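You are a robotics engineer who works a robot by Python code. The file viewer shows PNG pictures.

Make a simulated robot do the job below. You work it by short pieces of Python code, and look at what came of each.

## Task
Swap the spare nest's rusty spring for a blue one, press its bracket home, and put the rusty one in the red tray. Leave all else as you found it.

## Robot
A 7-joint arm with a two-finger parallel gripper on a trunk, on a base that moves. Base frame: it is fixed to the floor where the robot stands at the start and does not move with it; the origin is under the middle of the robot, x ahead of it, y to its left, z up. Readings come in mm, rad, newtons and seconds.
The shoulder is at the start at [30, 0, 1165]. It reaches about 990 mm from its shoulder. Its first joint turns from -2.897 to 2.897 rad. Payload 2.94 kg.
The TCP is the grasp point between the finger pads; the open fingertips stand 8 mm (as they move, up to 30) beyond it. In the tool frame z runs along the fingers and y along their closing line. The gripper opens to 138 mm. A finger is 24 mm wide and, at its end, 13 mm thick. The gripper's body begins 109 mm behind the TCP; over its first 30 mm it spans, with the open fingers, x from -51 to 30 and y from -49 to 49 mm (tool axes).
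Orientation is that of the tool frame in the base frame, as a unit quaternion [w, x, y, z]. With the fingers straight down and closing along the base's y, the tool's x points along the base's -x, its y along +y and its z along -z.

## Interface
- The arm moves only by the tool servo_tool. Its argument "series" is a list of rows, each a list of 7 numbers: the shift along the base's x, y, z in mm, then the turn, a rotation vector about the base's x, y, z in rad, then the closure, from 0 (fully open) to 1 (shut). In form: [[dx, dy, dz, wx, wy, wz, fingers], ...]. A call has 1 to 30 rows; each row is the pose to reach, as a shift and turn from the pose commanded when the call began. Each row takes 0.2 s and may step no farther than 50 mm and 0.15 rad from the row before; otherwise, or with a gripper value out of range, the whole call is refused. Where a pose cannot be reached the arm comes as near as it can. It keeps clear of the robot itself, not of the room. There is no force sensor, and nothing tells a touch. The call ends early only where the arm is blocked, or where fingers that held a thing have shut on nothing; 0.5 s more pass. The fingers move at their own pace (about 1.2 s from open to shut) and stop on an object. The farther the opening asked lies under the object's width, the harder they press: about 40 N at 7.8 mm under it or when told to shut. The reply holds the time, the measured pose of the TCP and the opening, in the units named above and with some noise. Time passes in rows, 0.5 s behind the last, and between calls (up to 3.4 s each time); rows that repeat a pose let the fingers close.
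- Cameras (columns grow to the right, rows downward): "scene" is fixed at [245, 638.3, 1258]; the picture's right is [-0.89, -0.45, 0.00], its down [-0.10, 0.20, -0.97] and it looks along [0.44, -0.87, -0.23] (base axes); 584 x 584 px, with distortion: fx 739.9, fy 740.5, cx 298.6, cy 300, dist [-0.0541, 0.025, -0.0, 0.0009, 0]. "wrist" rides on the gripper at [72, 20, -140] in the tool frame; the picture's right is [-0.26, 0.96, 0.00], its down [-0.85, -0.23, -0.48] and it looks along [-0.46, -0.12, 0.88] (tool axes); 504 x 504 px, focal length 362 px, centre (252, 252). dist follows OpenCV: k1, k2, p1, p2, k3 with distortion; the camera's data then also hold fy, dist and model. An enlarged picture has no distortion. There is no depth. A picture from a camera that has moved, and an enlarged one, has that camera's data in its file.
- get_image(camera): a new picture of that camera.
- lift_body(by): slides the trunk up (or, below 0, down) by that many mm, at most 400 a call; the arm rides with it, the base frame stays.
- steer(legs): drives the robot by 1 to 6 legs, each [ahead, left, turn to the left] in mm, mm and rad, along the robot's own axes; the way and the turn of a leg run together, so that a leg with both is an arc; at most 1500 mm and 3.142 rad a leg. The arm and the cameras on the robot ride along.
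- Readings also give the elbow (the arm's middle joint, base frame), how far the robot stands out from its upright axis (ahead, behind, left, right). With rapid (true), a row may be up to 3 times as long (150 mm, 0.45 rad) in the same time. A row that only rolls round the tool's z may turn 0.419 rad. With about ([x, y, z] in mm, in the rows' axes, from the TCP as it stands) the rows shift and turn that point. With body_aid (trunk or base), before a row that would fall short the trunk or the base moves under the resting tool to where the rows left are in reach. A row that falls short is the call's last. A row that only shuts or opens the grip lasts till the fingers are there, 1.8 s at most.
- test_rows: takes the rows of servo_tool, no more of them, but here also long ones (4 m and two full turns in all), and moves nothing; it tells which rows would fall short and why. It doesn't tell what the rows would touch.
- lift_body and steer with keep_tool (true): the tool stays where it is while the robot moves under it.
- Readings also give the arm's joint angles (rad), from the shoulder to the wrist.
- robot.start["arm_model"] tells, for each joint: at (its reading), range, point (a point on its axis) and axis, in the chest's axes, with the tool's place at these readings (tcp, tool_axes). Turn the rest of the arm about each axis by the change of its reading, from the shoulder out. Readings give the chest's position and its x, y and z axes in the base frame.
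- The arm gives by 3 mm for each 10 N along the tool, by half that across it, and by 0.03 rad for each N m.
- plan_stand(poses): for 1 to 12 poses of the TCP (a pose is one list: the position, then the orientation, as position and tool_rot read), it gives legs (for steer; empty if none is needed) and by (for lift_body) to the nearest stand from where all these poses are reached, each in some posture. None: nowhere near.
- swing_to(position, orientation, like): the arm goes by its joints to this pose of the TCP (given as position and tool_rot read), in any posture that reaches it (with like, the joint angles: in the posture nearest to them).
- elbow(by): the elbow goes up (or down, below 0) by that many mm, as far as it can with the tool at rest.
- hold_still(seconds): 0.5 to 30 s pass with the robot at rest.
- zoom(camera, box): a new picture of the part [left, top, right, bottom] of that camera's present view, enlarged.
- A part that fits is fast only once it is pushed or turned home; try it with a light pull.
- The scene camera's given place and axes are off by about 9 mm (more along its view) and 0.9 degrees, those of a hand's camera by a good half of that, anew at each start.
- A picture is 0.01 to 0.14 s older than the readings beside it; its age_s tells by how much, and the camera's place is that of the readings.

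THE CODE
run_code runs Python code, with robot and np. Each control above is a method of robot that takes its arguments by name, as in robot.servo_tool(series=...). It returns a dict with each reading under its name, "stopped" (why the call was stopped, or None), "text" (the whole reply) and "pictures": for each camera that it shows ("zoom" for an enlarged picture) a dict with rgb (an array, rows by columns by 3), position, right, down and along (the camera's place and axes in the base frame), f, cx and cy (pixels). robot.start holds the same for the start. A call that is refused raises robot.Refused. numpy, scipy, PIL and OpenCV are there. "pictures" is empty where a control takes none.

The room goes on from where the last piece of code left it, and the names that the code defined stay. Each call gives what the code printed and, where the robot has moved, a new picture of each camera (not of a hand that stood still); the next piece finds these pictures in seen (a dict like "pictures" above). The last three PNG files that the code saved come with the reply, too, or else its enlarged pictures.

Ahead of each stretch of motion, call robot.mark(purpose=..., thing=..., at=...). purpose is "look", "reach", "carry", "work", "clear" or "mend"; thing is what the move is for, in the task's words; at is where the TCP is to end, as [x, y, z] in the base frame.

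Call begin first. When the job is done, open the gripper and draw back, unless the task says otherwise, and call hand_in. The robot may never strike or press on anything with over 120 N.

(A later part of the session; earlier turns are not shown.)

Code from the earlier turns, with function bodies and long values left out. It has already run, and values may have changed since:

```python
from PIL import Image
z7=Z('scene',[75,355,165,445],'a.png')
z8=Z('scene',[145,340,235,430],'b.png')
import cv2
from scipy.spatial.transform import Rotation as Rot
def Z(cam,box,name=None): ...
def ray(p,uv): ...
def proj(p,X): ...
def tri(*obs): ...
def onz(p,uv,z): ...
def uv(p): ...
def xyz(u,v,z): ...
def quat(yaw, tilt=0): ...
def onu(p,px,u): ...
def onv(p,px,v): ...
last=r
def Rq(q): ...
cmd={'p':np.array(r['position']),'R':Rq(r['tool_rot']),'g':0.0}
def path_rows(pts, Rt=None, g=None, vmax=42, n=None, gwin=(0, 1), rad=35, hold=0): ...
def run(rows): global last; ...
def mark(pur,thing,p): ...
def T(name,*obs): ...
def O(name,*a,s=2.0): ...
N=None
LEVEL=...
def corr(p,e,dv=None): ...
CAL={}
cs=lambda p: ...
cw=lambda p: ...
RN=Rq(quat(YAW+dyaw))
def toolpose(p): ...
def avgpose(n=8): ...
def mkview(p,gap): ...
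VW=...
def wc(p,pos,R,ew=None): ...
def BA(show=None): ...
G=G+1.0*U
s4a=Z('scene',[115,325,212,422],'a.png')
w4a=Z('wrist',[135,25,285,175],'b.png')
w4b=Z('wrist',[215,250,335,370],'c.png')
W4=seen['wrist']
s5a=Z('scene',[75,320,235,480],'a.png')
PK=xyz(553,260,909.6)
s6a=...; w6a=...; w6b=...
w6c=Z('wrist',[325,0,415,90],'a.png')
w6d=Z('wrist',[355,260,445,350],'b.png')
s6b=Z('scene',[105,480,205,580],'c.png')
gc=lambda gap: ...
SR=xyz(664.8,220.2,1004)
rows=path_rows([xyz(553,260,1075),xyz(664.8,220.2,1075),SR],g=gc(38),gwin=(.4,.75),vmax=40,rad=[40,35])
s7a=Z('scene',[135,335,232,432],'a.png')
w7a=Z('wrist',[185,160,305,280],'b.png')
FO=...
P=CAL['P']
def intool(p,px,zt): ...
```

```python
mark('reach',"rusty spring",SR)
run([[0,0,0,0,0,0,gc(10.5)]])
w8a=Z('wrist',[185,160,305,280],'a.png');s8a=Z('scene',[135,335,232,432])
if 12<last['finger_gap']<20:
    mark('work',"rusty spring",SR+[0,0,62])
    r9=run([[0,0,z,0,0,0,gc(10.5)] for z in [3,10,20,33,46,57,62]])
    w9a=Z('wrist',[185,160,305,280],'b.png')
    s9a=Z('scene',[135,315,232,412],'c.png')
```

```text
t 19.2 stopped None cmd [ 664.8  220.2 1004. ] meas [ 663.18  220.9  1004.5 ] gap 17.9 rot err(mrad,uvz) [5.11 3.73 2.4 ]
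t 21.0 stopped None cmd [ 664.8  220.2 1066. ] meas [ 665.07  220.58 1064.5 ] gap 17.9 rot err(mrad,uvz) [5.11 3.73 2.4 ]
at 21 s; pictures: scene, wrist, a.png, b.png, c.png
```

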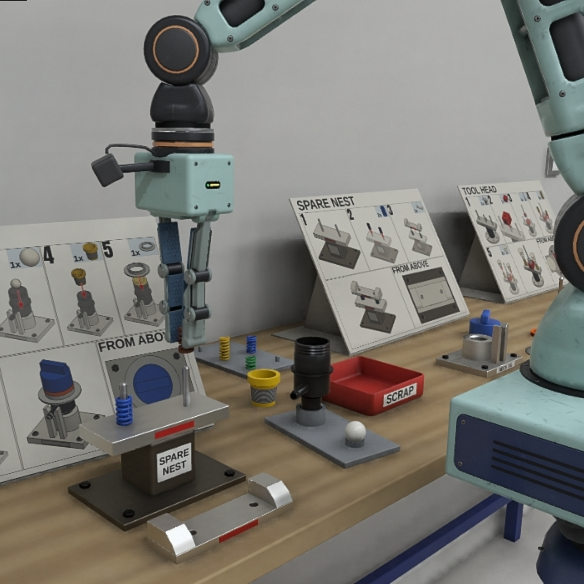

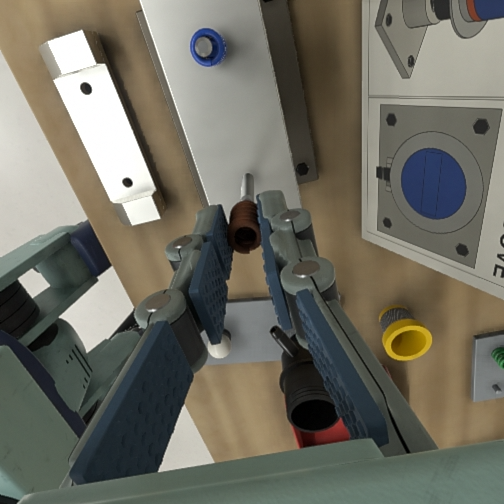

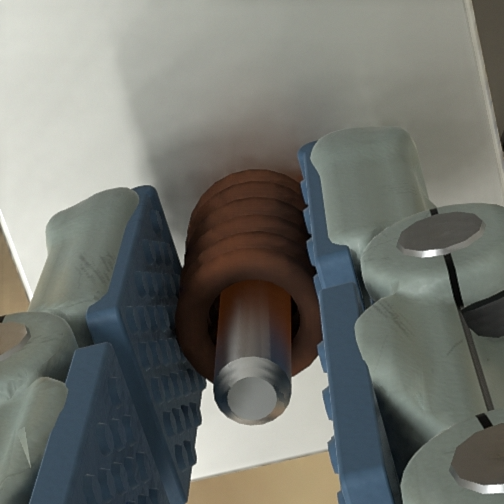

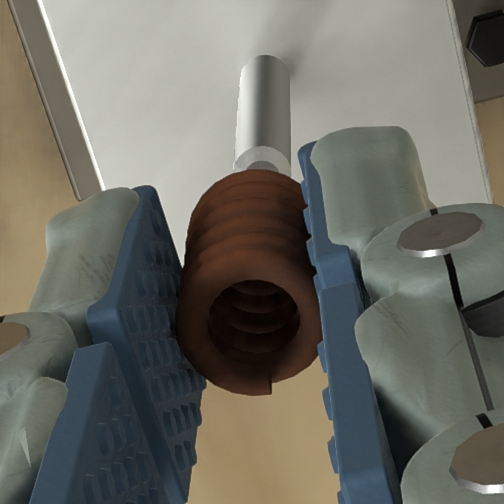

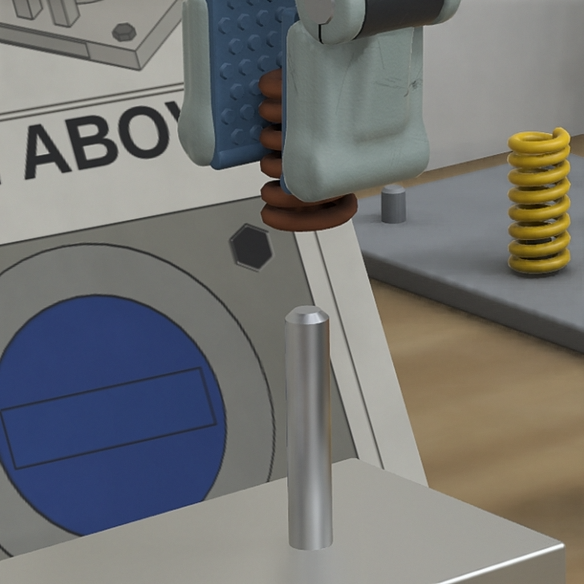

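```python
W9=seen['wrist'];VW['9']=(SR+[0,0,62],RN,17.9,None)
w9b=Z('wrist',[414,325,504,415])
A=xyz(891.5,-133.5,966)
rows=path_rows([xyz(725,-15,1070),xyz(891.5,-133.5,1020),A],vmax=42,rad=[100,45])
t=robot.test_rows(series=rows)['text'];print(t)
print([tuple(uv(cmd['p']+np.array(x[:3])).round().tolist()) for x in rows])
if t.startswith('every'):
    mark('carry',"rusty spring",xyz(891.5,-133.5,928))
    r10=run(rows)
    w10a=Z('wrist',[185,160,305,280],'a.png')
    s10a=Z('scene',[210,295,307,392],'b.png')
    Image.fromarray(w9b['rgb']).save('c.png')
```

```text
every row is in reach
[(666.0, 215.0, 1066.0), (670.0, 201.0, 1066.0), (676.0, 176.0, 1067.0), (685.0, 142.0, 1067.0), (695.0, 103.0, 1068.0), (706.0, 64.0, 1068.0), (721.0, 26.0, 1067.0), (741.0, -9.0, 1063.0), (767.0, -39.0, 1057.0), (796.0, -65.0, 1049.0), (828.0, -88.0, 1039.0), (860.0, -111.0, 1029.0), (884.0, -128.0, 1010.0), (891.0, -133.0, 986.0), (892.0, -134.0, 971.0), (892.0, -134.0, 966.0)]
t 24.6 stopped None cmd [ 891.5 -133.5  966. ] meas [ 890.28 -134.57  966.3 ] gap 17.9 rot err(mrad,uvz) [-3.26  2.32  2.4 ]
at 25 s; pictures: scene, wrist, a.png, b.png, c.png
```

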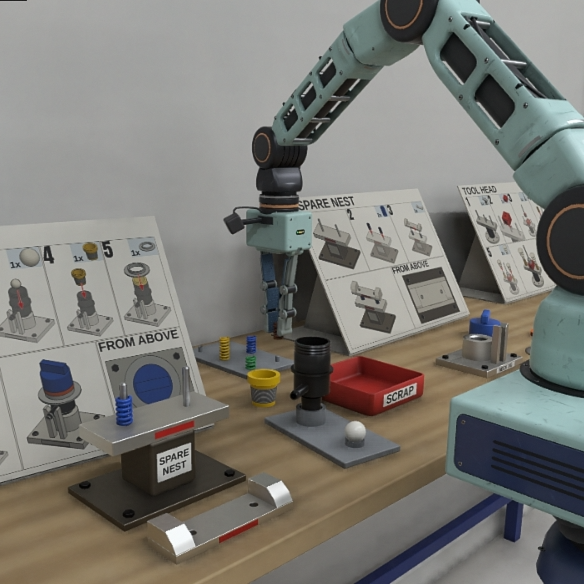

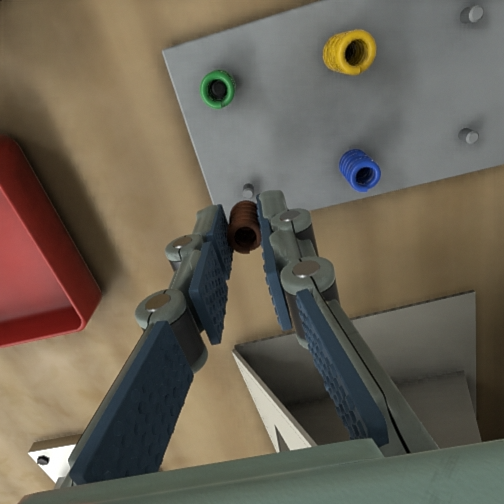

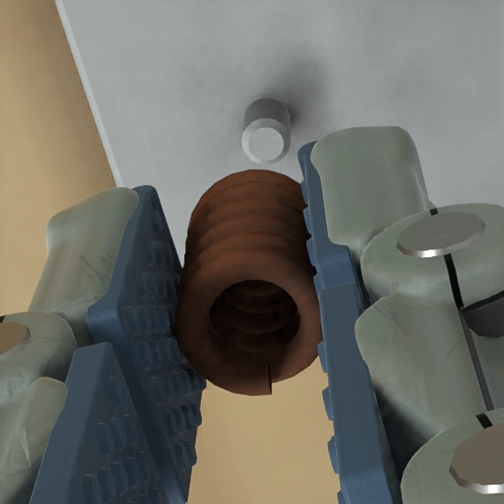

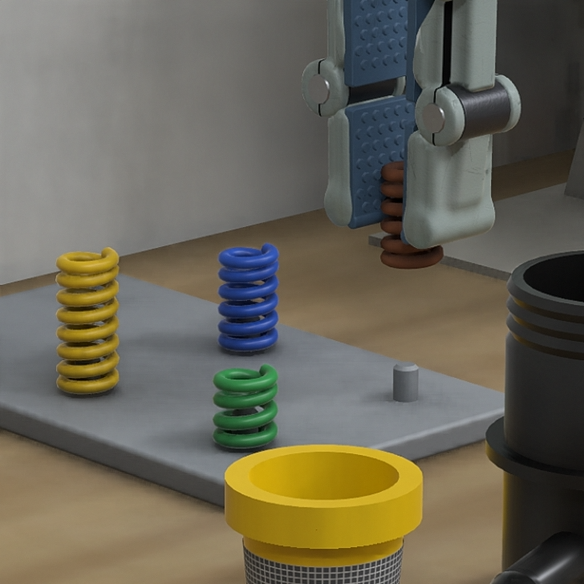

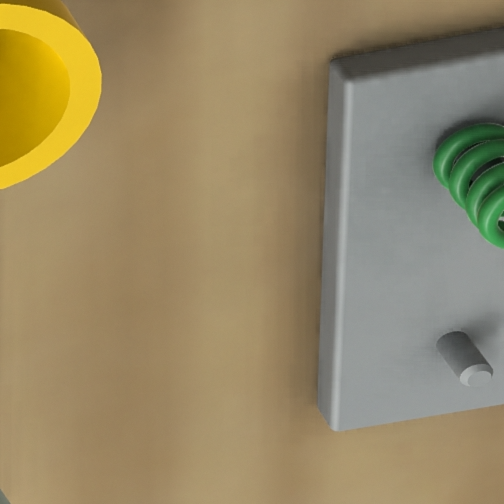

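```python
W10=seen['wrist'];VW['10']=(A.copy(),RN,17.9,None)
w10b=Z('wrist',[318,128,402,212],'a.png')
O('peg',(w10a,(266,145),'10'),(w9b,(480,379),'9'),(s10a,(405,365),N),s=1)
FO+=[(s10a,(318,89),N,'10','cap',1,1),(s10a,(433,119),N,'10','cap',1,-1)]
BA(['pinL','pinR','platFR','baseFR','blue','peg','rk1']);P=CAL['P']
print('peg in tool',intool(w10a,(266,145),966-P['peg'][2]))
print('spring top in tool',intool(w10a,(254,320),11))
print('peg foot',onu(cs(s10a),(405,398),uv(P['peg'])[0]),'spring foot',onu(cs(s10a),(412,259),891.3))
print('ref spring foot on nest',onu(cs(s9a),(309,215),664.8),onu(cs(s9a),(311,542),664.8))
```

```text
cost 55.596645258612114 es [-1.66 -3.73  2.37] [  3.99   9.38 -17.27] ew [2.5  0.64 2.45] [-4.28  2.13 -2.59] fp [11.85 33.29 12.95 12.84 36.42  0.77] ext {70: 27.25, 138: 8.05, 45: 29.12, 39.6: 28.43, 17.9: 28.52}
 dv 0 [0.38 0.24 0.4 ] [-0.01 -3.8   0.31]
 dv 1 [0.04 0.02 0.14] [ 0.78 -2.02 -0.01]
 dv 2 [1.31 0.78 0.04] [-3.68 -0.44  1.01]
 dv 3 [-0.24 -0.25  0.23] [ 1.7  -0.28 -6.1 ]
 dv 6 [-0.25 -0.24  0.16] [0.49 0.26 0.38]
 dv 4 [ 0.43 -0.35 -0.16] [-0.01 -1.17  1.63]
 dv 5 [-0.56 -0.51 -0.14] [ 0.02 -0.11  0.64]
 dv 7 [-0.06  1.08 -0.16] [-0.12  0.46 -0.86]
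 dv 9 [ 0.04  0.17 -0.23] [3.39 1.23 2.35]
 dv 10 [-0.27 -0.07 -0.1 ] [ 0.34 -0.15  0.04]
  big pinL 2 [0.68 2.74]
  big peg 0 [-0.81  3.81]
pinL [ 663.8   299.88 1009.19]
pinR [ 664.81  220.16 1009.29]
platFR [634.09 184.85 963.54]
baseFR [611.28 179.72 886.54]
blue [ 956.31 -133.56  915.16]
peg [ 892.14 -134.74  896.59]
rk1 [ 867.95 -159.13  886.78]
peg in tool [-1.27  0.86 69.41]
spring top in tool [-0.38  0.22 11.  ]
peg foot [ 892.14 -134.58  887.21] spring foot [ 891.3  -135.76  927.27]
ref spring foot on nest [ 664.8   219.25 1027.05] [664.8  219.94 964.18]
at 25 s; pictures: a.png
```

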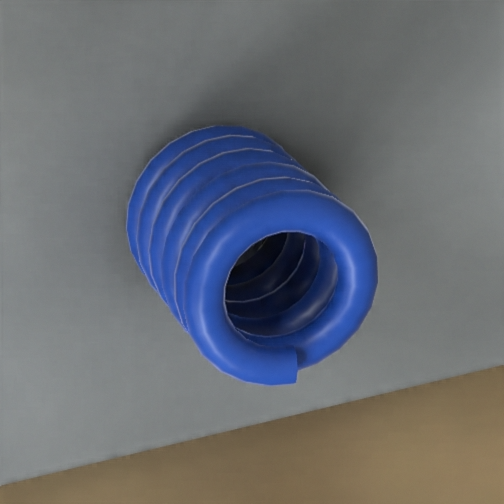

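```python
bt=intool(w10b,(283,287),966-916.3);BL=A+RN.apply(bt);print('blue',uv(BL))
print(uv(tri((wc(w10b,A,RN),(283,287)),(cs(s10a),(248,253)))[0]))
PG=xyz(892.2,-133.7,927.2)
d=PG-cmd['p']
mark('carry',"rusty spring",PG)
run([[float(d[0]),float(d[1]),float(z),0,0,0,gc(10.5)] for z in [-5,-15,-24,-30,-34,-37,d[2]]])
s11a=Z('scene',[210,295,307,392],'a.png');w11a=Z('wrist',[185,160,305,280])
dif=np.abs(w11a['rgb'][280:395,200:300].astype(float)-w10a['rgb'][280:395,200:300]).mean();print('spring change in grip',dif)
Image.fromarray(w11a['rgb']).save('b.png')
if dif<14:
    mark('clear',"rusty spring",PG)
    run([[0,0,0,0,0,0,gc(38)]])
    s11b=Z('scene',[210,295,307,392],'c.png')
```

```text
blue [ 957.1  -133.08  916.3 ]
[ 957.21 -133.53  915.43]
t 26.2 stopped None cmd [ 892.2 -133.7  927.2] meas [ 891.57 -134.35  927.  ] gap 17.9 rot err(mrad,uvz) [-3.26  2.32  2.4 ]
spring change in grip 4.951362318840579
t 26.7 stopped None cmd [ 892.2 -133.7  927.2] meas [ 891.57 -134.35  926.9 ] gap 37.9 rot err(mrad,uvz) [-3.26  2.32  2.4 ]
at 27 s; pictures: scene, wrist, a.png, b.png, c.png
```

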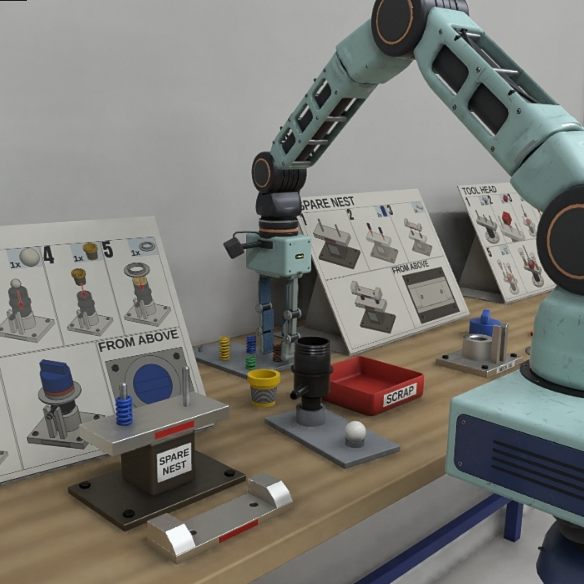

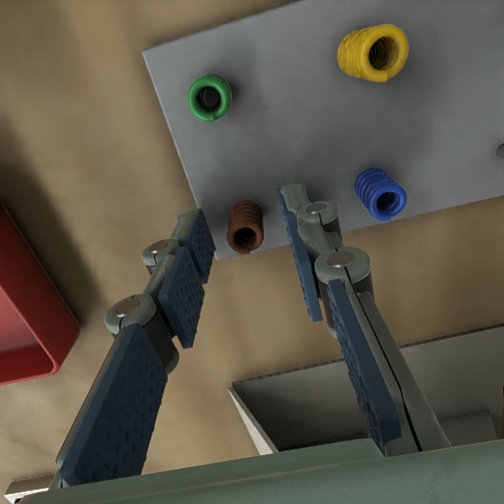

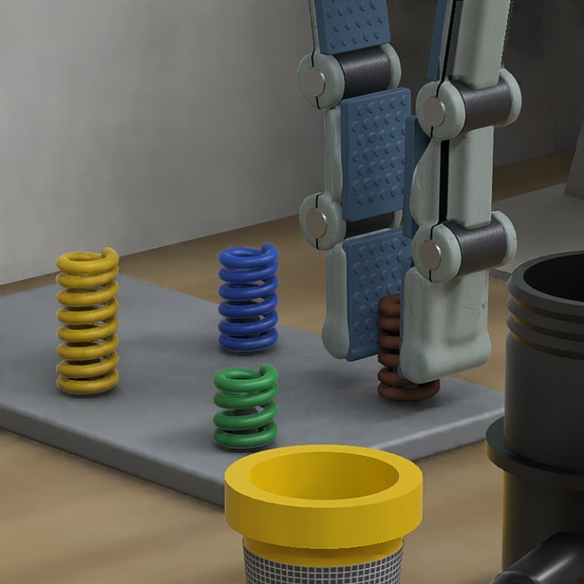

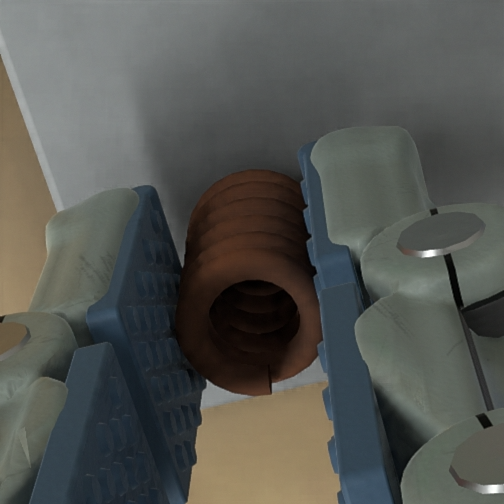

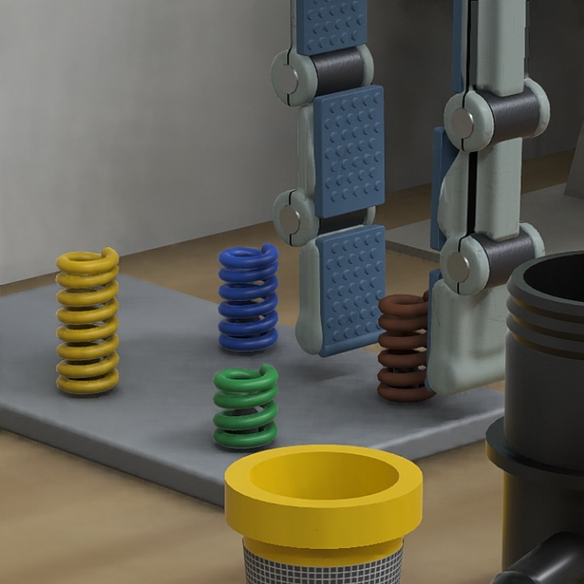

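```python
SB=xyz(957.2,-132.8,927.2)
rows=path_rows([PG+[0,0,42],SB+[0,0,42],SB],vmax=24,rad=[16,16])
t=robot.test_rows(series=rows)['text'];print(t)
print([tuple(uv(cmd['p']+np.array(x[:3])).round().tolist()) for x in rows])
if t.startswith('every'):
    mark('reach',"blue spring",SB)
    r12=run(rows)
    w12a=Z('wrist',[185,160,305,280],'a.png')
    s12a=Z('scene',[210,295,307,392],'b.png')
```

```text
every row is in reach
[(892.0, -134.0, 933.0), (892.0, -134.0, 950.0), (902.0, -134.0, 968.0), (925.0, -133.0, 969.0), (947.0, -133.0, 968.0), (957.0, -133.0, 950.0), (957.0, -133.0, 933.0), (957.0, -133.0, 927.0)]
t 28.8 stopped None cmd [ 957.2 -132.8  927.2] meas [ 956.12 -133.01  928.4 ] gap 37.9 rot err(mrad,uvz) [3.47 4.89 4.01]
at 29 s; pictures: scene, wrist, a.png, b.png
```

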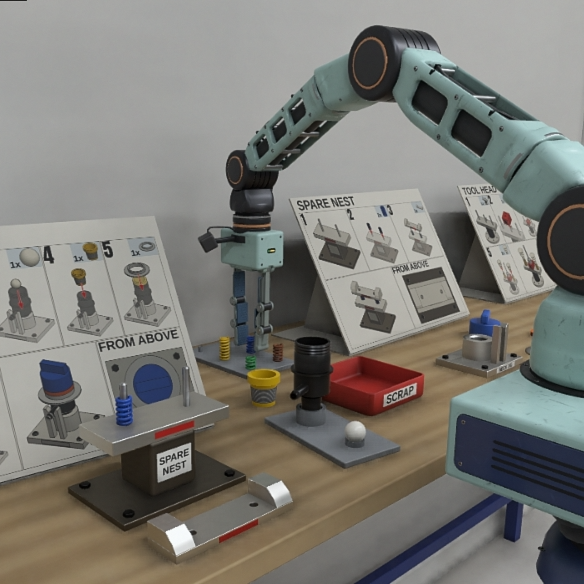

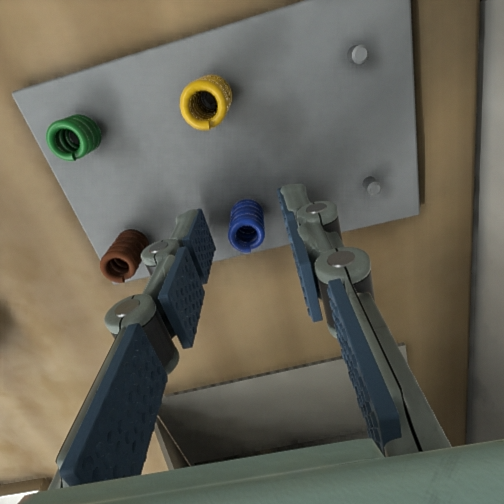

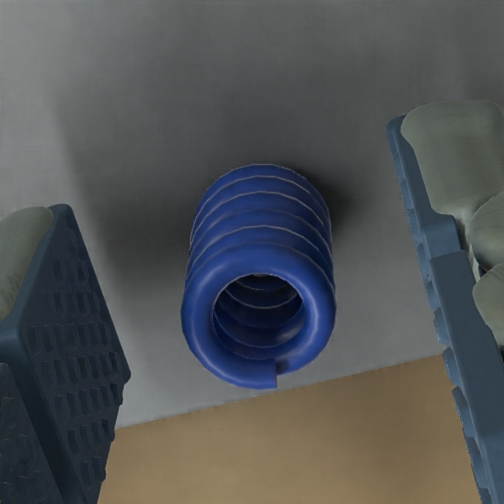

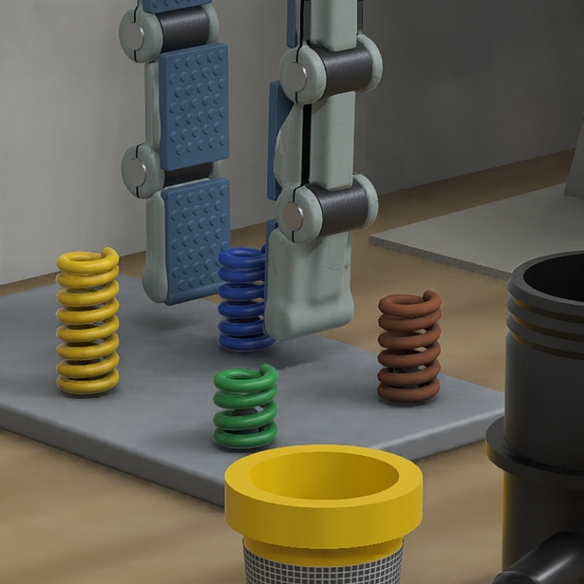

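```python
mark('reach',"blue spring",SB)
run([[0,0,0,0,0,0,gc(10.5)]])
w13a=Z('wrist',[185,160,305,280])
if 14<last['finger_gap']<20:
    H=xyz(664.8,219.4,1060)
    rows=path_rows([SB+[0,0,95],xyz(725,-15,1078),xyz(664.8,219.4,1082),H],vmax=40,rad=[60,100,20])
    rows=[[0,0,2.0,0,0,0,gc(10.5)]]*0+rows
    t=robot.test_rows(series=rows)['text'];print(t)
    print([tuple(uv(cmd['p']+np.array(x[:3])).round().tolist()) for x in rows])
    if t.startswith('every'):
        mark('carry',"blue spring",xyz(664.8,219.4,1004))
        r14=run(rows)
        w14a=Z('wrist',[185,160,305,280],'a.png')
        s14a=Z('scene',[135,315,232,412],'b.png')
```

```text
t 29.9 stopped None cmd [ 957.2 -132.8  927.2] meas [ 956.12 -133.01  928.  ] gap 18.1 rot err(mrad,uvz) [3.95 2.1  4.01]
every row is in reach
[(957.0, -133.0, 931.0), (957.0, -133.0, 943.0), (957.0, -133.0, 962.0), (954.0, -131.0, 990.0), (937.0, -122.0, 1019.0), (905.0, -106.0, 1035.0), (871.0, -89.0, 1043.0), (837.0, -72.0, 1051.0), (803.0, -54.0, 1059.0), (771.0, -33.0, 1067.0), (744.0, -5.0, 1073.0), (722.0, 27.0, 1077.0), (706.0, 63.0, 1079.0), (695.0, 100.0, 1080.0), (686.0, 138.0, 1081.0), (677.0, 173.0, 1081.0), (670.0, 199.0, 1082.0), (666.0, 216.0, 1075.0), (665.0, 219.0, 1064.0), (665.0, 219.0, 1060.0)]
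t 34.4 stopped None cmd [ 664.8  219.4 1060. ] meas [ 665.9   220.96 1059.2 ] gap 18.1 rot err(mrad,uvz) [3.95 2.1  4.01]
at 34 s; pictures: scene, wrist, a.png, b.png
```

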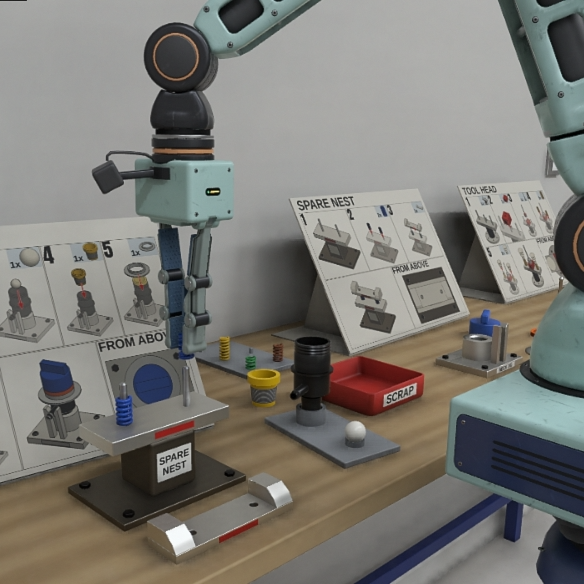

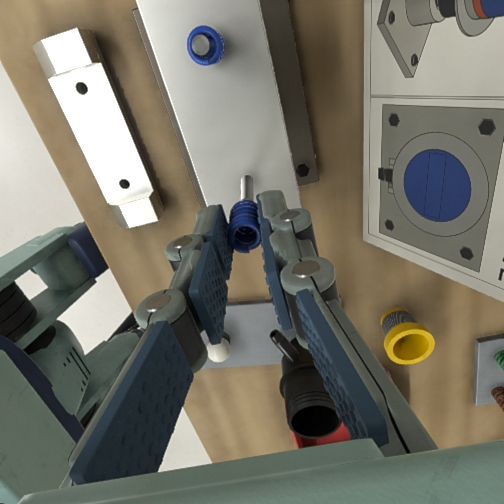

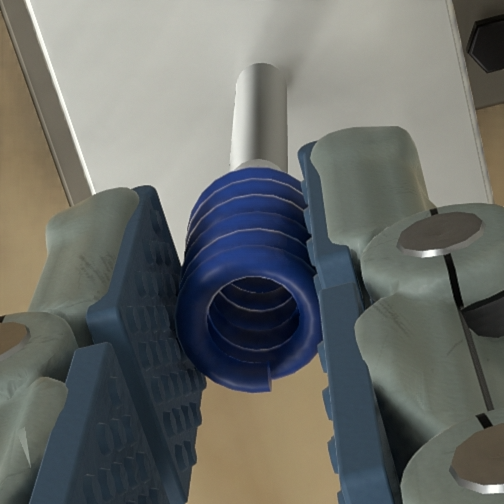

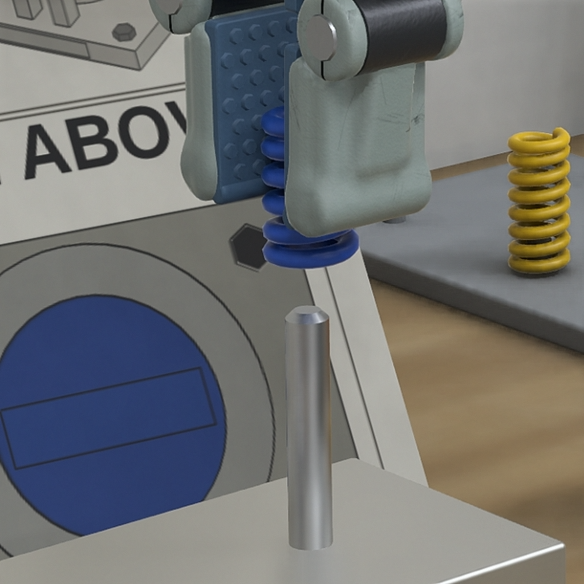

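```python
W14=seen['wrist']
print('pin shoulder',intool(w14a,(259.5,186),52.7),'pin foot',intool(w14a,(261.5,85),96.3))
print('spring top',intool(w14a,(253.5,316),11),'spring foot',intool(w14a,(256,227),38.5))
print('ref9 pin foot',intool(w9a,(265,77),102.3),'spring',intool(w9a,(254,320),11))
c=wc(w14a,H,RN)
a=tri((c,(256,227)),(cs(s14a),(311.3,248)))[0];b=tri((c,(259.5,186)),(cs(s14a),(307.3,320)))[0]
print(uv(a),uv(b))
```

```text
pin shoulder [-0.89  0.2  52.7 ] pin foot [-0.62  0.08 96.3 ]
spring top [ 0.1   0.29 11.  ] spring foot [-0.81 -0.06 38.5 ]
ref9 pin foot [ -1.28   0.42 102.3 ] spring [-0.38  0.22 11.  ]
[ 664.79  218.55 1020.76] [ 665.28  218.98 1007.11]
at 34 s; pictures: none, as the robot has not moved
```

```python
d=xyz(0.35,0.45,0)
mark('carry',"blue spring",H+d+[0,0,-56])
r15=run([[float(d[0]),float(d[1]),float(z),0,0,0,gc(10.5)] for z in [-4,-8,-11,-14,-18,-25,-34,-43,-50,-54,-56]])
w15a=Z('wrist',[185,160,305,280],'a.png')
s15a=Z('scene',[135,335,232,432],'b.png')
```

```text
t 36.7 stopped None cmd [ 665.15  219.85 1004.  ] meas [ 663.81  220.9  1005.3 ] gap 18.1 rot err(mrad,uvz) [3.95 2.1  2.4 ]
at 37 s; pictures: scene, wrist, a.png, b.png
```

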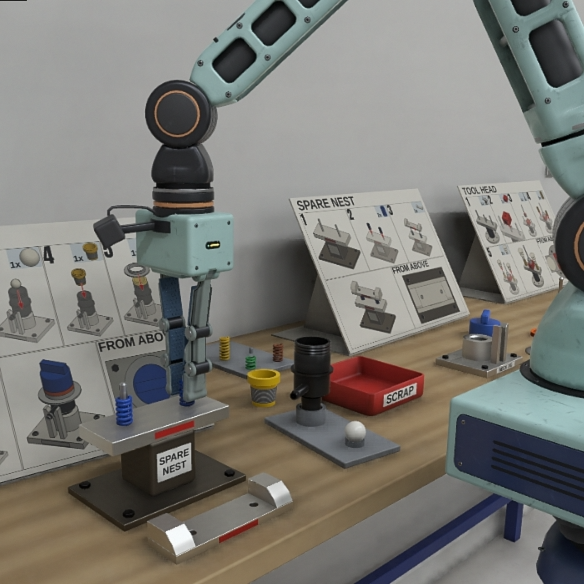

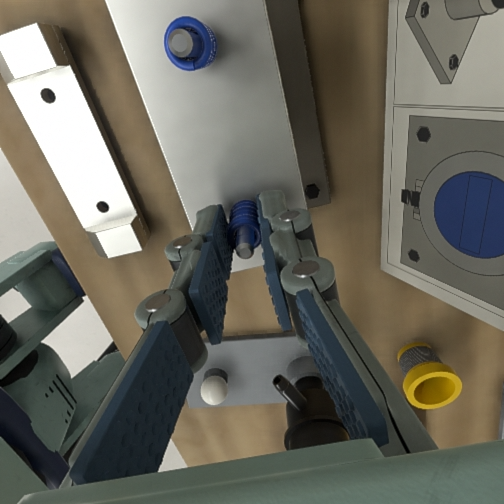

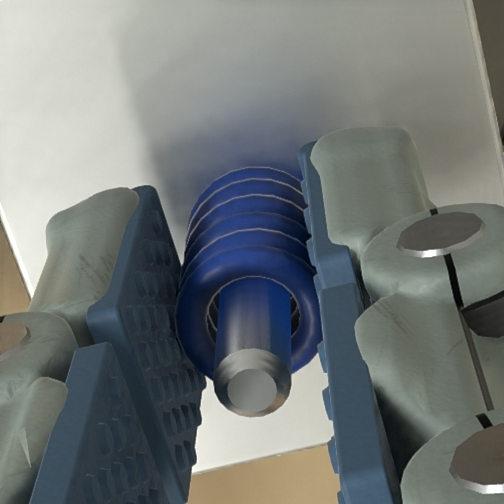

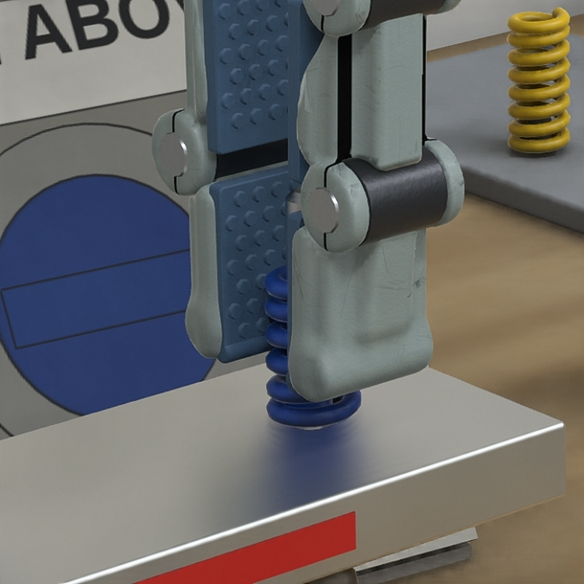

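```python
mark('clear',"blue spring",cmd['p'])
run([[0,0,-0.5,0,0,0,gc(16)],[0,0,-0.5,0,0,0,gc(38)]])
s16a=Z('scene',[105,345,215,455],'c.png')
p0=cmd['p'].copy();PK2=PK+[0,0,-0.5]
rows=path_rows([[p0[0],p0[1],1072],xyz(553,260,1072),PK2+[0,0,6]],g=gc(62),gwin=(0,.45),vmax=38,rad=[32,40])
e=rows[-1];rows+=[e[:2]+[e[2]-6]+e[3:]]
print([tuple(uv(cmd['p']+np.array(x[:3])).round().tolist()) for x in rows])
mark('reach',"spare nest's bracket",PK2)
r17=run(rows)
w17a=Z('wrist',[135,25,285,175],'a.png')
w17b=Z('wrist',[215,250,335,370],'b.png')
```

```text
t 37.5 stopped None cmd [ 665.15  219.85 1003.5 ] meas [ 663.3   219.26 1003.3 ] gap 37.6 rot err(mrad,uvz) [3.95 2.1  2.4 ]
[(665.0, 220.0, 1009.0), (665.0, 220.0, 1027.0), (663.0, 221.0, 1056.0), (635.0, 231.0, 1072.0), (602.0, 242.0, 1072.0), (570.0, 254.0, 1067.0), (553.0, 260.0, 1038.0), (553.0, 260.0, 1003.0), (553.0, 260.0, 968.0), (553.0, 260.0, 939.0), (553.0, 260.0, 921.0), (553.0, 260.0, 915.0), (553.0, 260.0, 909.0)]
t 40.4 stopped None cmd [553.  260.  909.1] meas [552.84 258.99 907.9 ] gap 62.8 rot err(mrad,uvz) [3.95 2.1  2.4 ]
at 40 s; pictures: scene, wrist, c.png, a.png, b.png
```

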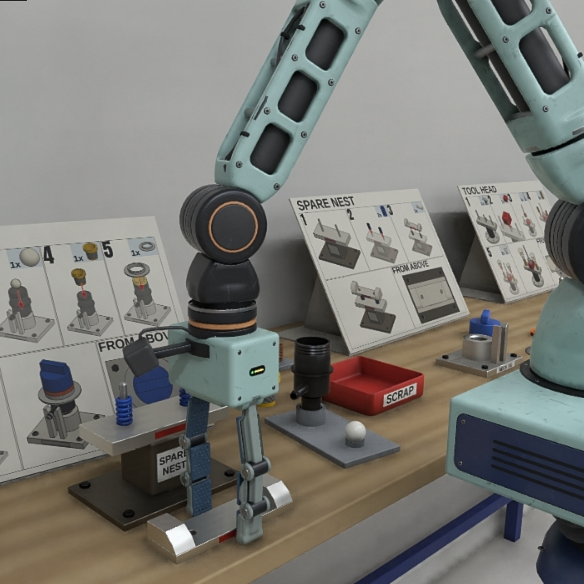

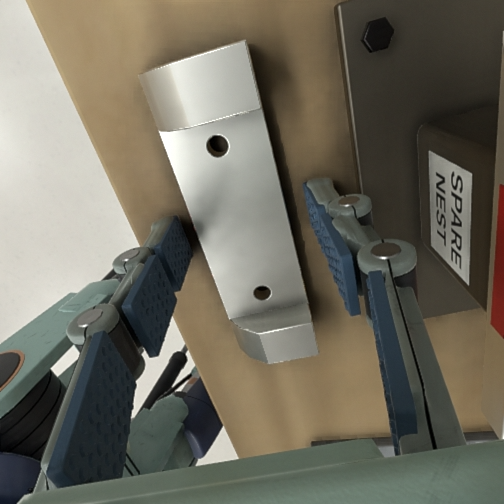

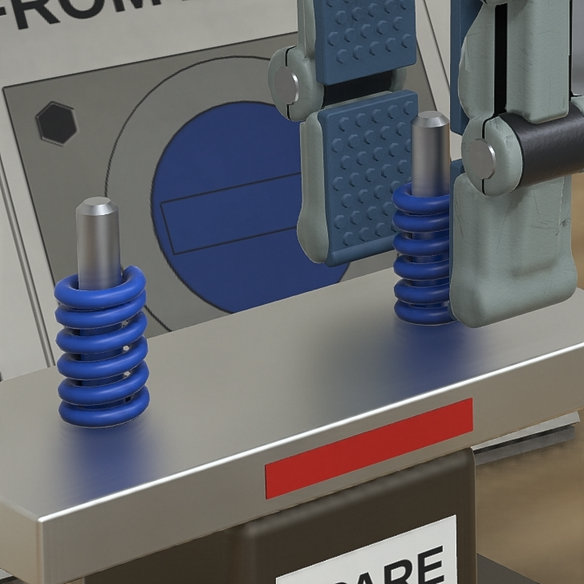

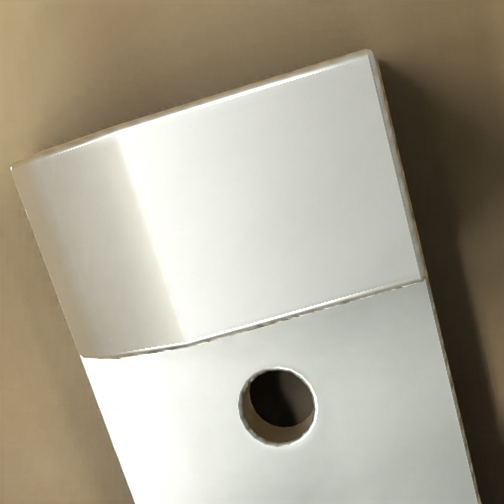

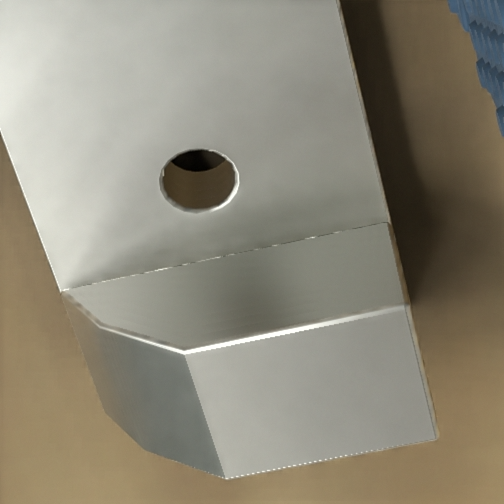

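```python
off=(intool(w17a,(278,407),21)-intool(w6a,(287,401),21)+intool(w17b,(199,181),21)-intool(w6b,(207,174),21))/2
d=RN.apply(off);print(uv(d));d=[float(d[0]),float(d[1]),0.0]
mark('reach',"spare nest's bracket",cmd['p']+d)
run([d+[0,0,0,0.64],d+[0,0,0,0.77]])
if 42<last['finger_gap']<47:
    p0=cmd['p'].copy();HB=G+[0,0,20]
    rows=path_rows([[p0[0],p0[1],1066],[G[0],G[1],1066],HB],vmax=32,rad=[45,16])
    print([tuple(uv(cmd['p']+np.array(x[:3])).round().tolist()) for x in rows])
    mark('carry',"spare nest's bracket",G)
    r18=run(rows)
    w18a=Z('wrist',[135,25,285,175],'a.png')
    w18b=Z('wrist',[215,250,335,370],'b.png')
    s18a=Z('scene',[105,320,215,430],'c.png')
```

```text
[-1.29 -0.62  0.  ]
t 41.2 stopped None cmd [551.71 259.38 909.1 ] meas [550.72 258.71 910.2 ] gap 44.6 rot err(mrad,uvz) [3.95 2.1  2.4 ]
[(552.0, 259.0, 914.0), (552.0, 259.0, 929.0), (552.0, 259.0, 954.0), (552.0, 259.0, 983.0), (552.0, 259.0, 1013.0), (555.0, 259.0, 1042.0), (576.0, 260.0, 1063.0), (605.0, 260.0, 1066.0), (635.0, 260.0, 1066.0), (659.0, 260.0, 1063.0), (664.0, 260.0, 1050.0), (664.0, 260.0, 1045.0)]
t 43.9 stopped None cmd [ 664.08  260.01 1044.7 ] meas [ 663.61  258.76 1044.  ] gap 44.6 rot err(mrad,uvz) [3.95 2.1  2.4 ]
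at 44 s; pictures: scene, wrist, a.png, b.png, c.png
```

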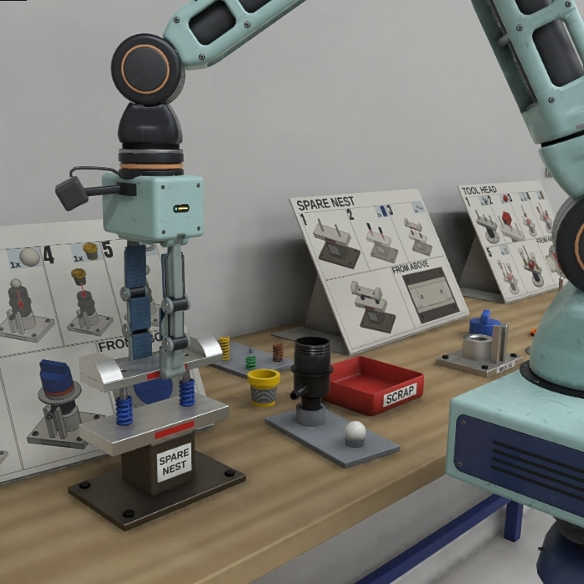

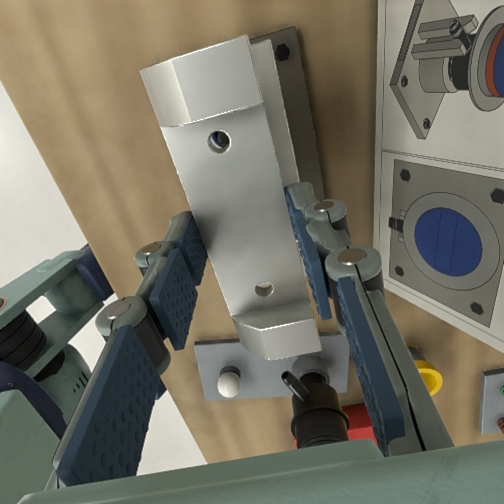

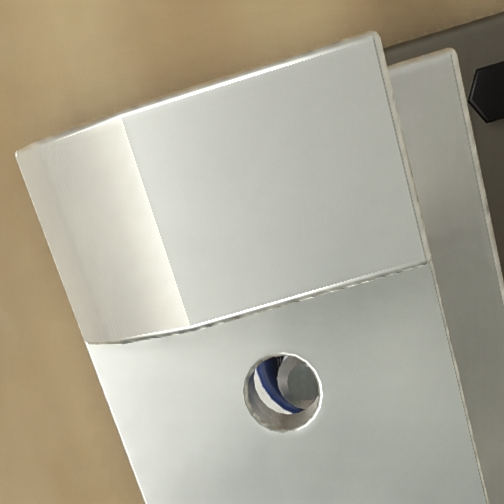

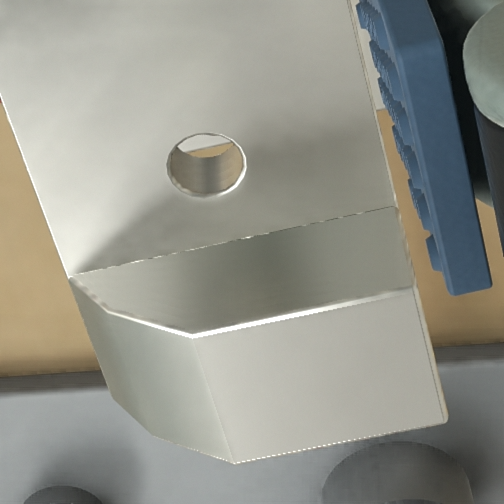

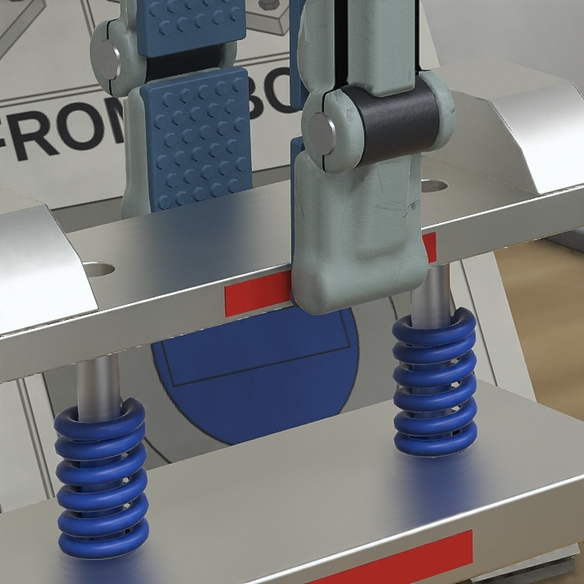

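```python
W18=seen['wrist']
w18c=Z('wrist',[194,116,244,166],'a.png')
s18b=Z('scene',[75,340,165,430],'b.png')
s18c=Z('scene',[145,325,235,415],'c.png')
```

```text
at 44 s; pictures: a.png, b.png, c.png
```

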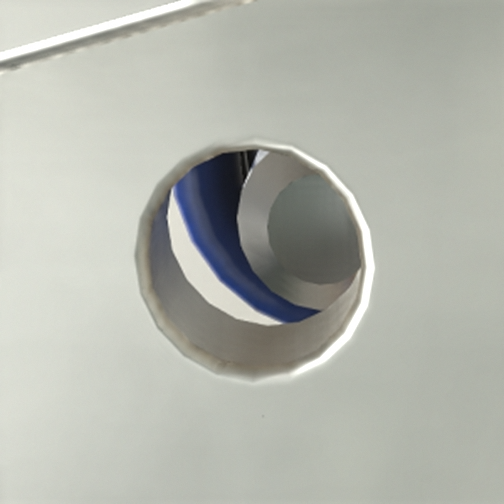

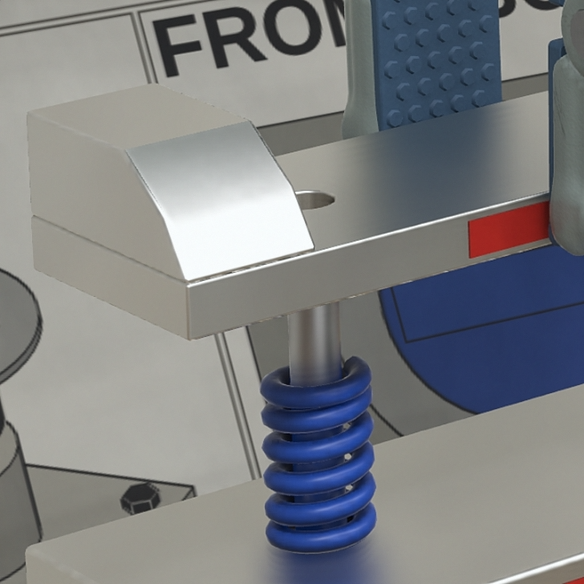

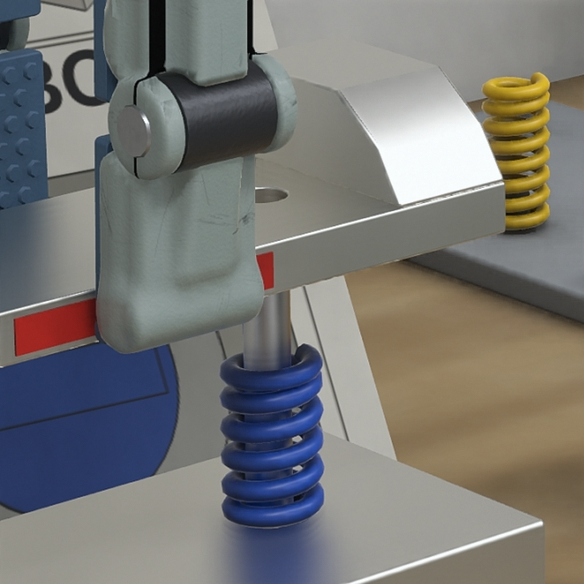

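```python
c=wc(w18a,HB,RN);c2=wc(w18b,HB,RN)
c4=wc(w4a,G,RN);c4b=wc(w4b,G,RN)
def t2(*o): return uv(tri(*o)[0])
for n,now,ref in [('LpF',((c,(87,342)),(cs(s18b),(313,247))),((c4,(91,351)),(cs(z7),(321,267)))),
 ('LbFo',((c,(122,118)),(cs(s18b),(127,151))),((c4,(129,128)),(cs(z7),(136,169)))),
 ('LbFi',((c,(190,326)),(cs(s18b),(251,121))),((c4,(195,335)),(cs(z7),(259,138)))),
 ('RpF',((c2,(68,277)),(cs(s18c),(399,206))),((c4b,(69,286)),(cs(z8),(404,217)))),
 ('RbFi',((c2,(194,336)),(cs(s18c),(340,90))),((c4b,(195,344)),(cs(z8),(346,100)))),
 ('RbFo',((c2,(236,463)),(cs(s18c),(438,68))),((c4b,(235,471)),(cs(z8),(443,77))))]:
    print(n,t2(*now)-t2(*ref))
print('hole L',intool(w18c,(255,260),21),'pin L',intool(w18c,(321,230),35.4))
print('hole R',intool(w18b,(206,165),21))
print('ref hole L',intool(w4a,(287,401),21),'pin L',intool(w4a,(283,412),15.4))
print('ref hole R',intool(w4b,(207,174),21),'pin R',intool(w4b,(207,202),15.4))
print('plat corner now',intool(w18a,(455,48),81),'ref',intool(w4a,(447,42),61))
```

```text
LpF [-0.37  0.97 19.18]
LbFo [-0.68  1.04 18.65]
LbFi [-0.48  0.89 18.75]
RpF [ 0.04  0.78 19.06]
RbFi [ 0.08  0.71 19.05]
RbFo [ 0.31  0.56 19.06]
hole L [41.44 -0.02 21.  ] pin L [39.4   1.36 35.4 ]
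hole R [-37.92  -0.1   21.  ]
ref hole L [40.29  0.12 21.  ] pin L [40.16  0.   15.4 ]
ref hole R [-39.29  -0.32  21.  ] pin R [-39.55  -0.56  15.4 ]
plat corner now [73.92 33.32 81.  ] ref [74.54 31.36 61.  ]
at 44 s; pictures: none, as the robot has not moved
```

```python
from scipy.ndimage import map_coordinates,gaussian_filter
w18d=Z('wrist',[170,25,370,225],'a.png')
def edge(p,zt,y0,xs,half=2.0):
    c=wc(p,np.zeros(3),Rot.identity());im=gaussian_filter(p['rgb'].astype(float).mean(2),0.7);ys=np.arange(y0-half,y0+half,0.02);out=[]
    for x in xs:
        px=proj(c,np.c_[np.full_like(ys,x),ys,np.full_like(ys,zt)]);v=map_coordinates(im,[px[:,1],px[:,0]],order=3)
        out.append(ys[np.argmin(np.gradient(v))])
    k=np.polyfit(xs,out,1);return round(k[0]*1000,1),round(k[1],2),round(float(np.std(out-np.polyval(k,xs))),2)
xs=np.arange(5,70,1.);xb=np.arange(15,49,1.)
for n,p,zt,y0 in [('ref',W4,61,31.9),('now',W18,81,33.6),('now zoom',w18d,81,33.6)]:
    print(n,'platform',edge(p,zt,y0,xs),'bracket',edge(p,21,22.6,xb))
```

```text
ref platform (np.float64(4.2), np.float64(31.46), 0.07) bracket (np.float64(5.0), np.float64(22.05), 0.1)
now platform (np.float64(4.3), np.float64(32.95), 0.09) bracket (np.float64(-1.5), np.float64(22.03), 0.15)
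now zoom platform (np.float64(4.3), np.float64(33.03), 0.02) bracket (np.float64(15.2), np.float64(21.54), 0.16)
at 44 s; pictures: a.png
```

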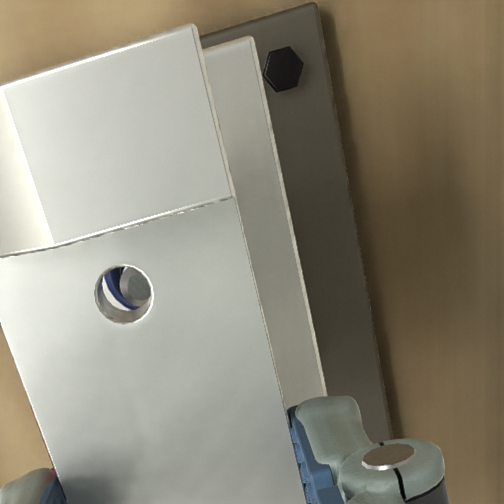

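```python
d=xyz(1.1,-1.8,0)
mark('carry',"spare nest's bracket",G+d)
r19=run([[float(d[0]),float(d[1]),float(z),0,0,-0.005,0.77] for z in [-2,-4,-6,-8,-10.5,-13,-16]])
w19a=Z('wrist',[135,25,285,175],'a.png')
w19b=Z('wrist',[215,250,335,370],'b.png')
s19a=Z('scene',[115,325,212,422],'c.png')
```

```text
t 45.6 stopped None cmd [ 665.18  258.21 1028.7 ] meas [ 664.28  258.98 1027.8 ] gap 44.6 rot err(mrad,uvz) [ 1.16  1.63 -2.6 ]
at 46 s; pictures: scene, wrist, a.png, b.png, c.png
```

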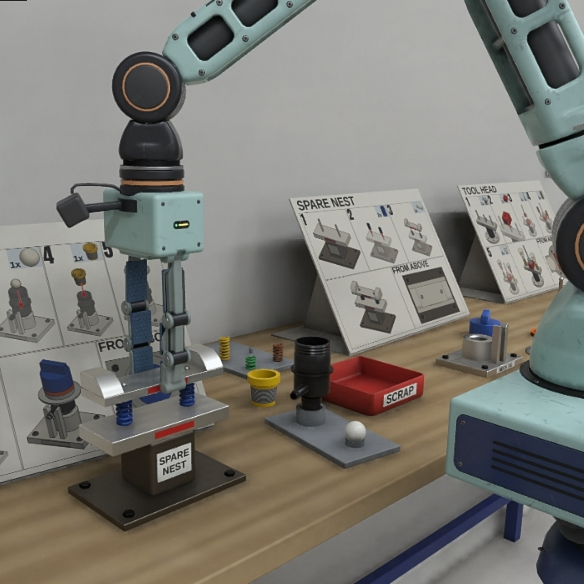

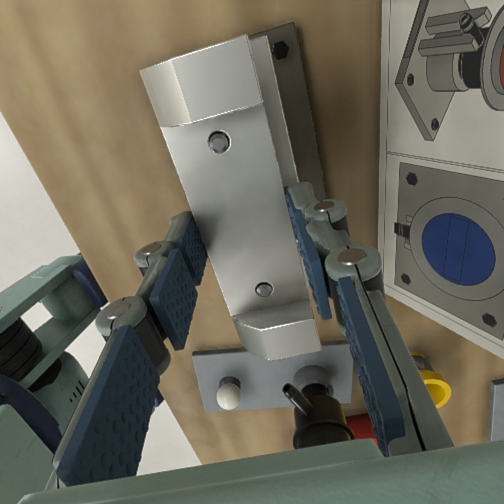

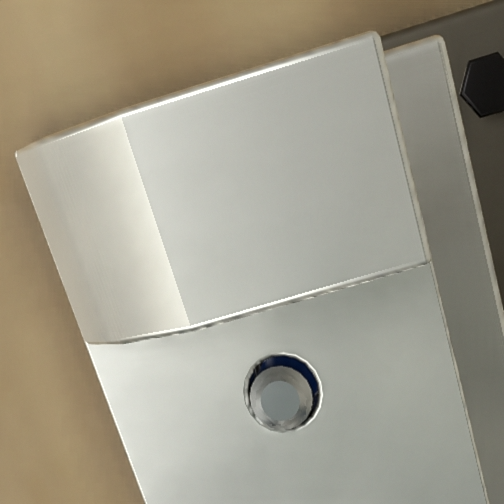

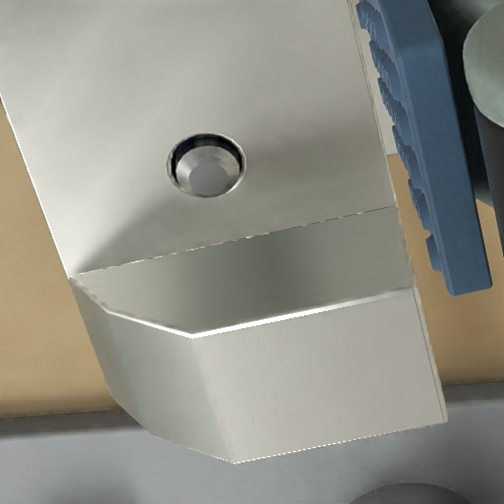

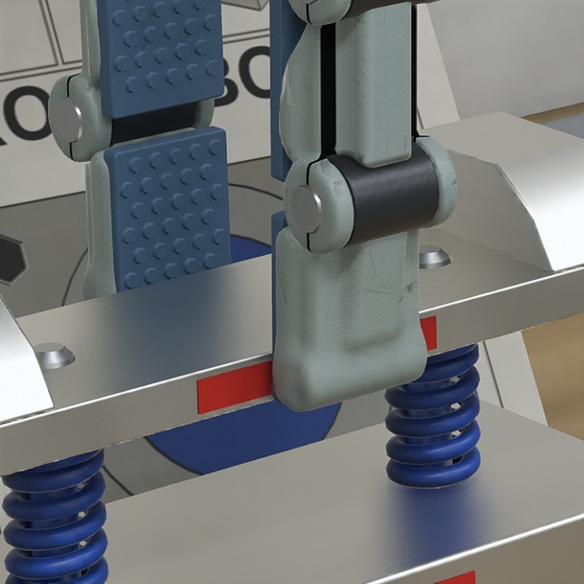

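```python
mark('work',"spare nest's bracket",cmd['p']+[0,0,-4])
r20=run([[0,0,float(z),0,0,0,0.77] for z in [-2.5,-5,-7.5,-10,-12,-13]])
w20a=Z('wrist',[135,25,285,175],'a.png')
w20b=Z('wrist',[215,250,335,370],'b.png')
s20a=Z('scene',[115,325,212,422],'c.png')
def shift(a,b,box,m=60):
    l,t,r_,bt=box;ga=cv2.cvtColor(a['rgb'],cv2.COLOR_RGB2GRAY);gb=cv2.cvtColor(b['rgb'],cv2.COLOR_RGB2GRAY)
    l0,t0=max(0,l-m),max(0,t-m)
    R=cv2.matchTemplate(b['rgb'][t0:bt+m,l0:r_+m],a['rgb'][t:bt,l:r_],cv2.TM_CCOEFF_NORMED);_,mx,_,loc=cv2.minMaxLoc(R)
    return (loc[0]+l0-l,loc[1]+t0-t,round(mx,2))
for s in [s19a,s20a]: print('bracket px',shift(s4a,s,(185,385,245,440)),'finger px',shift(s4a,s,(285,205,335,270)))
```

```text
t 46.9 stopped None cmd [ 665.18  258.21 1015.7 ] meas [ 664.85  257.9  1025.8 ] gap 44.6 rot err(mrad,uvz) [ 3.95  2.09 -2.6 ]
bracket px (-4, -20, 0.98) finger px (0, -26, 0.98)
bracket px (-1, 0, 0.99) finger px (3, -5, 0.98)
at 47 s; pictures: scene, wrist, a.png, b.png, c.png
```

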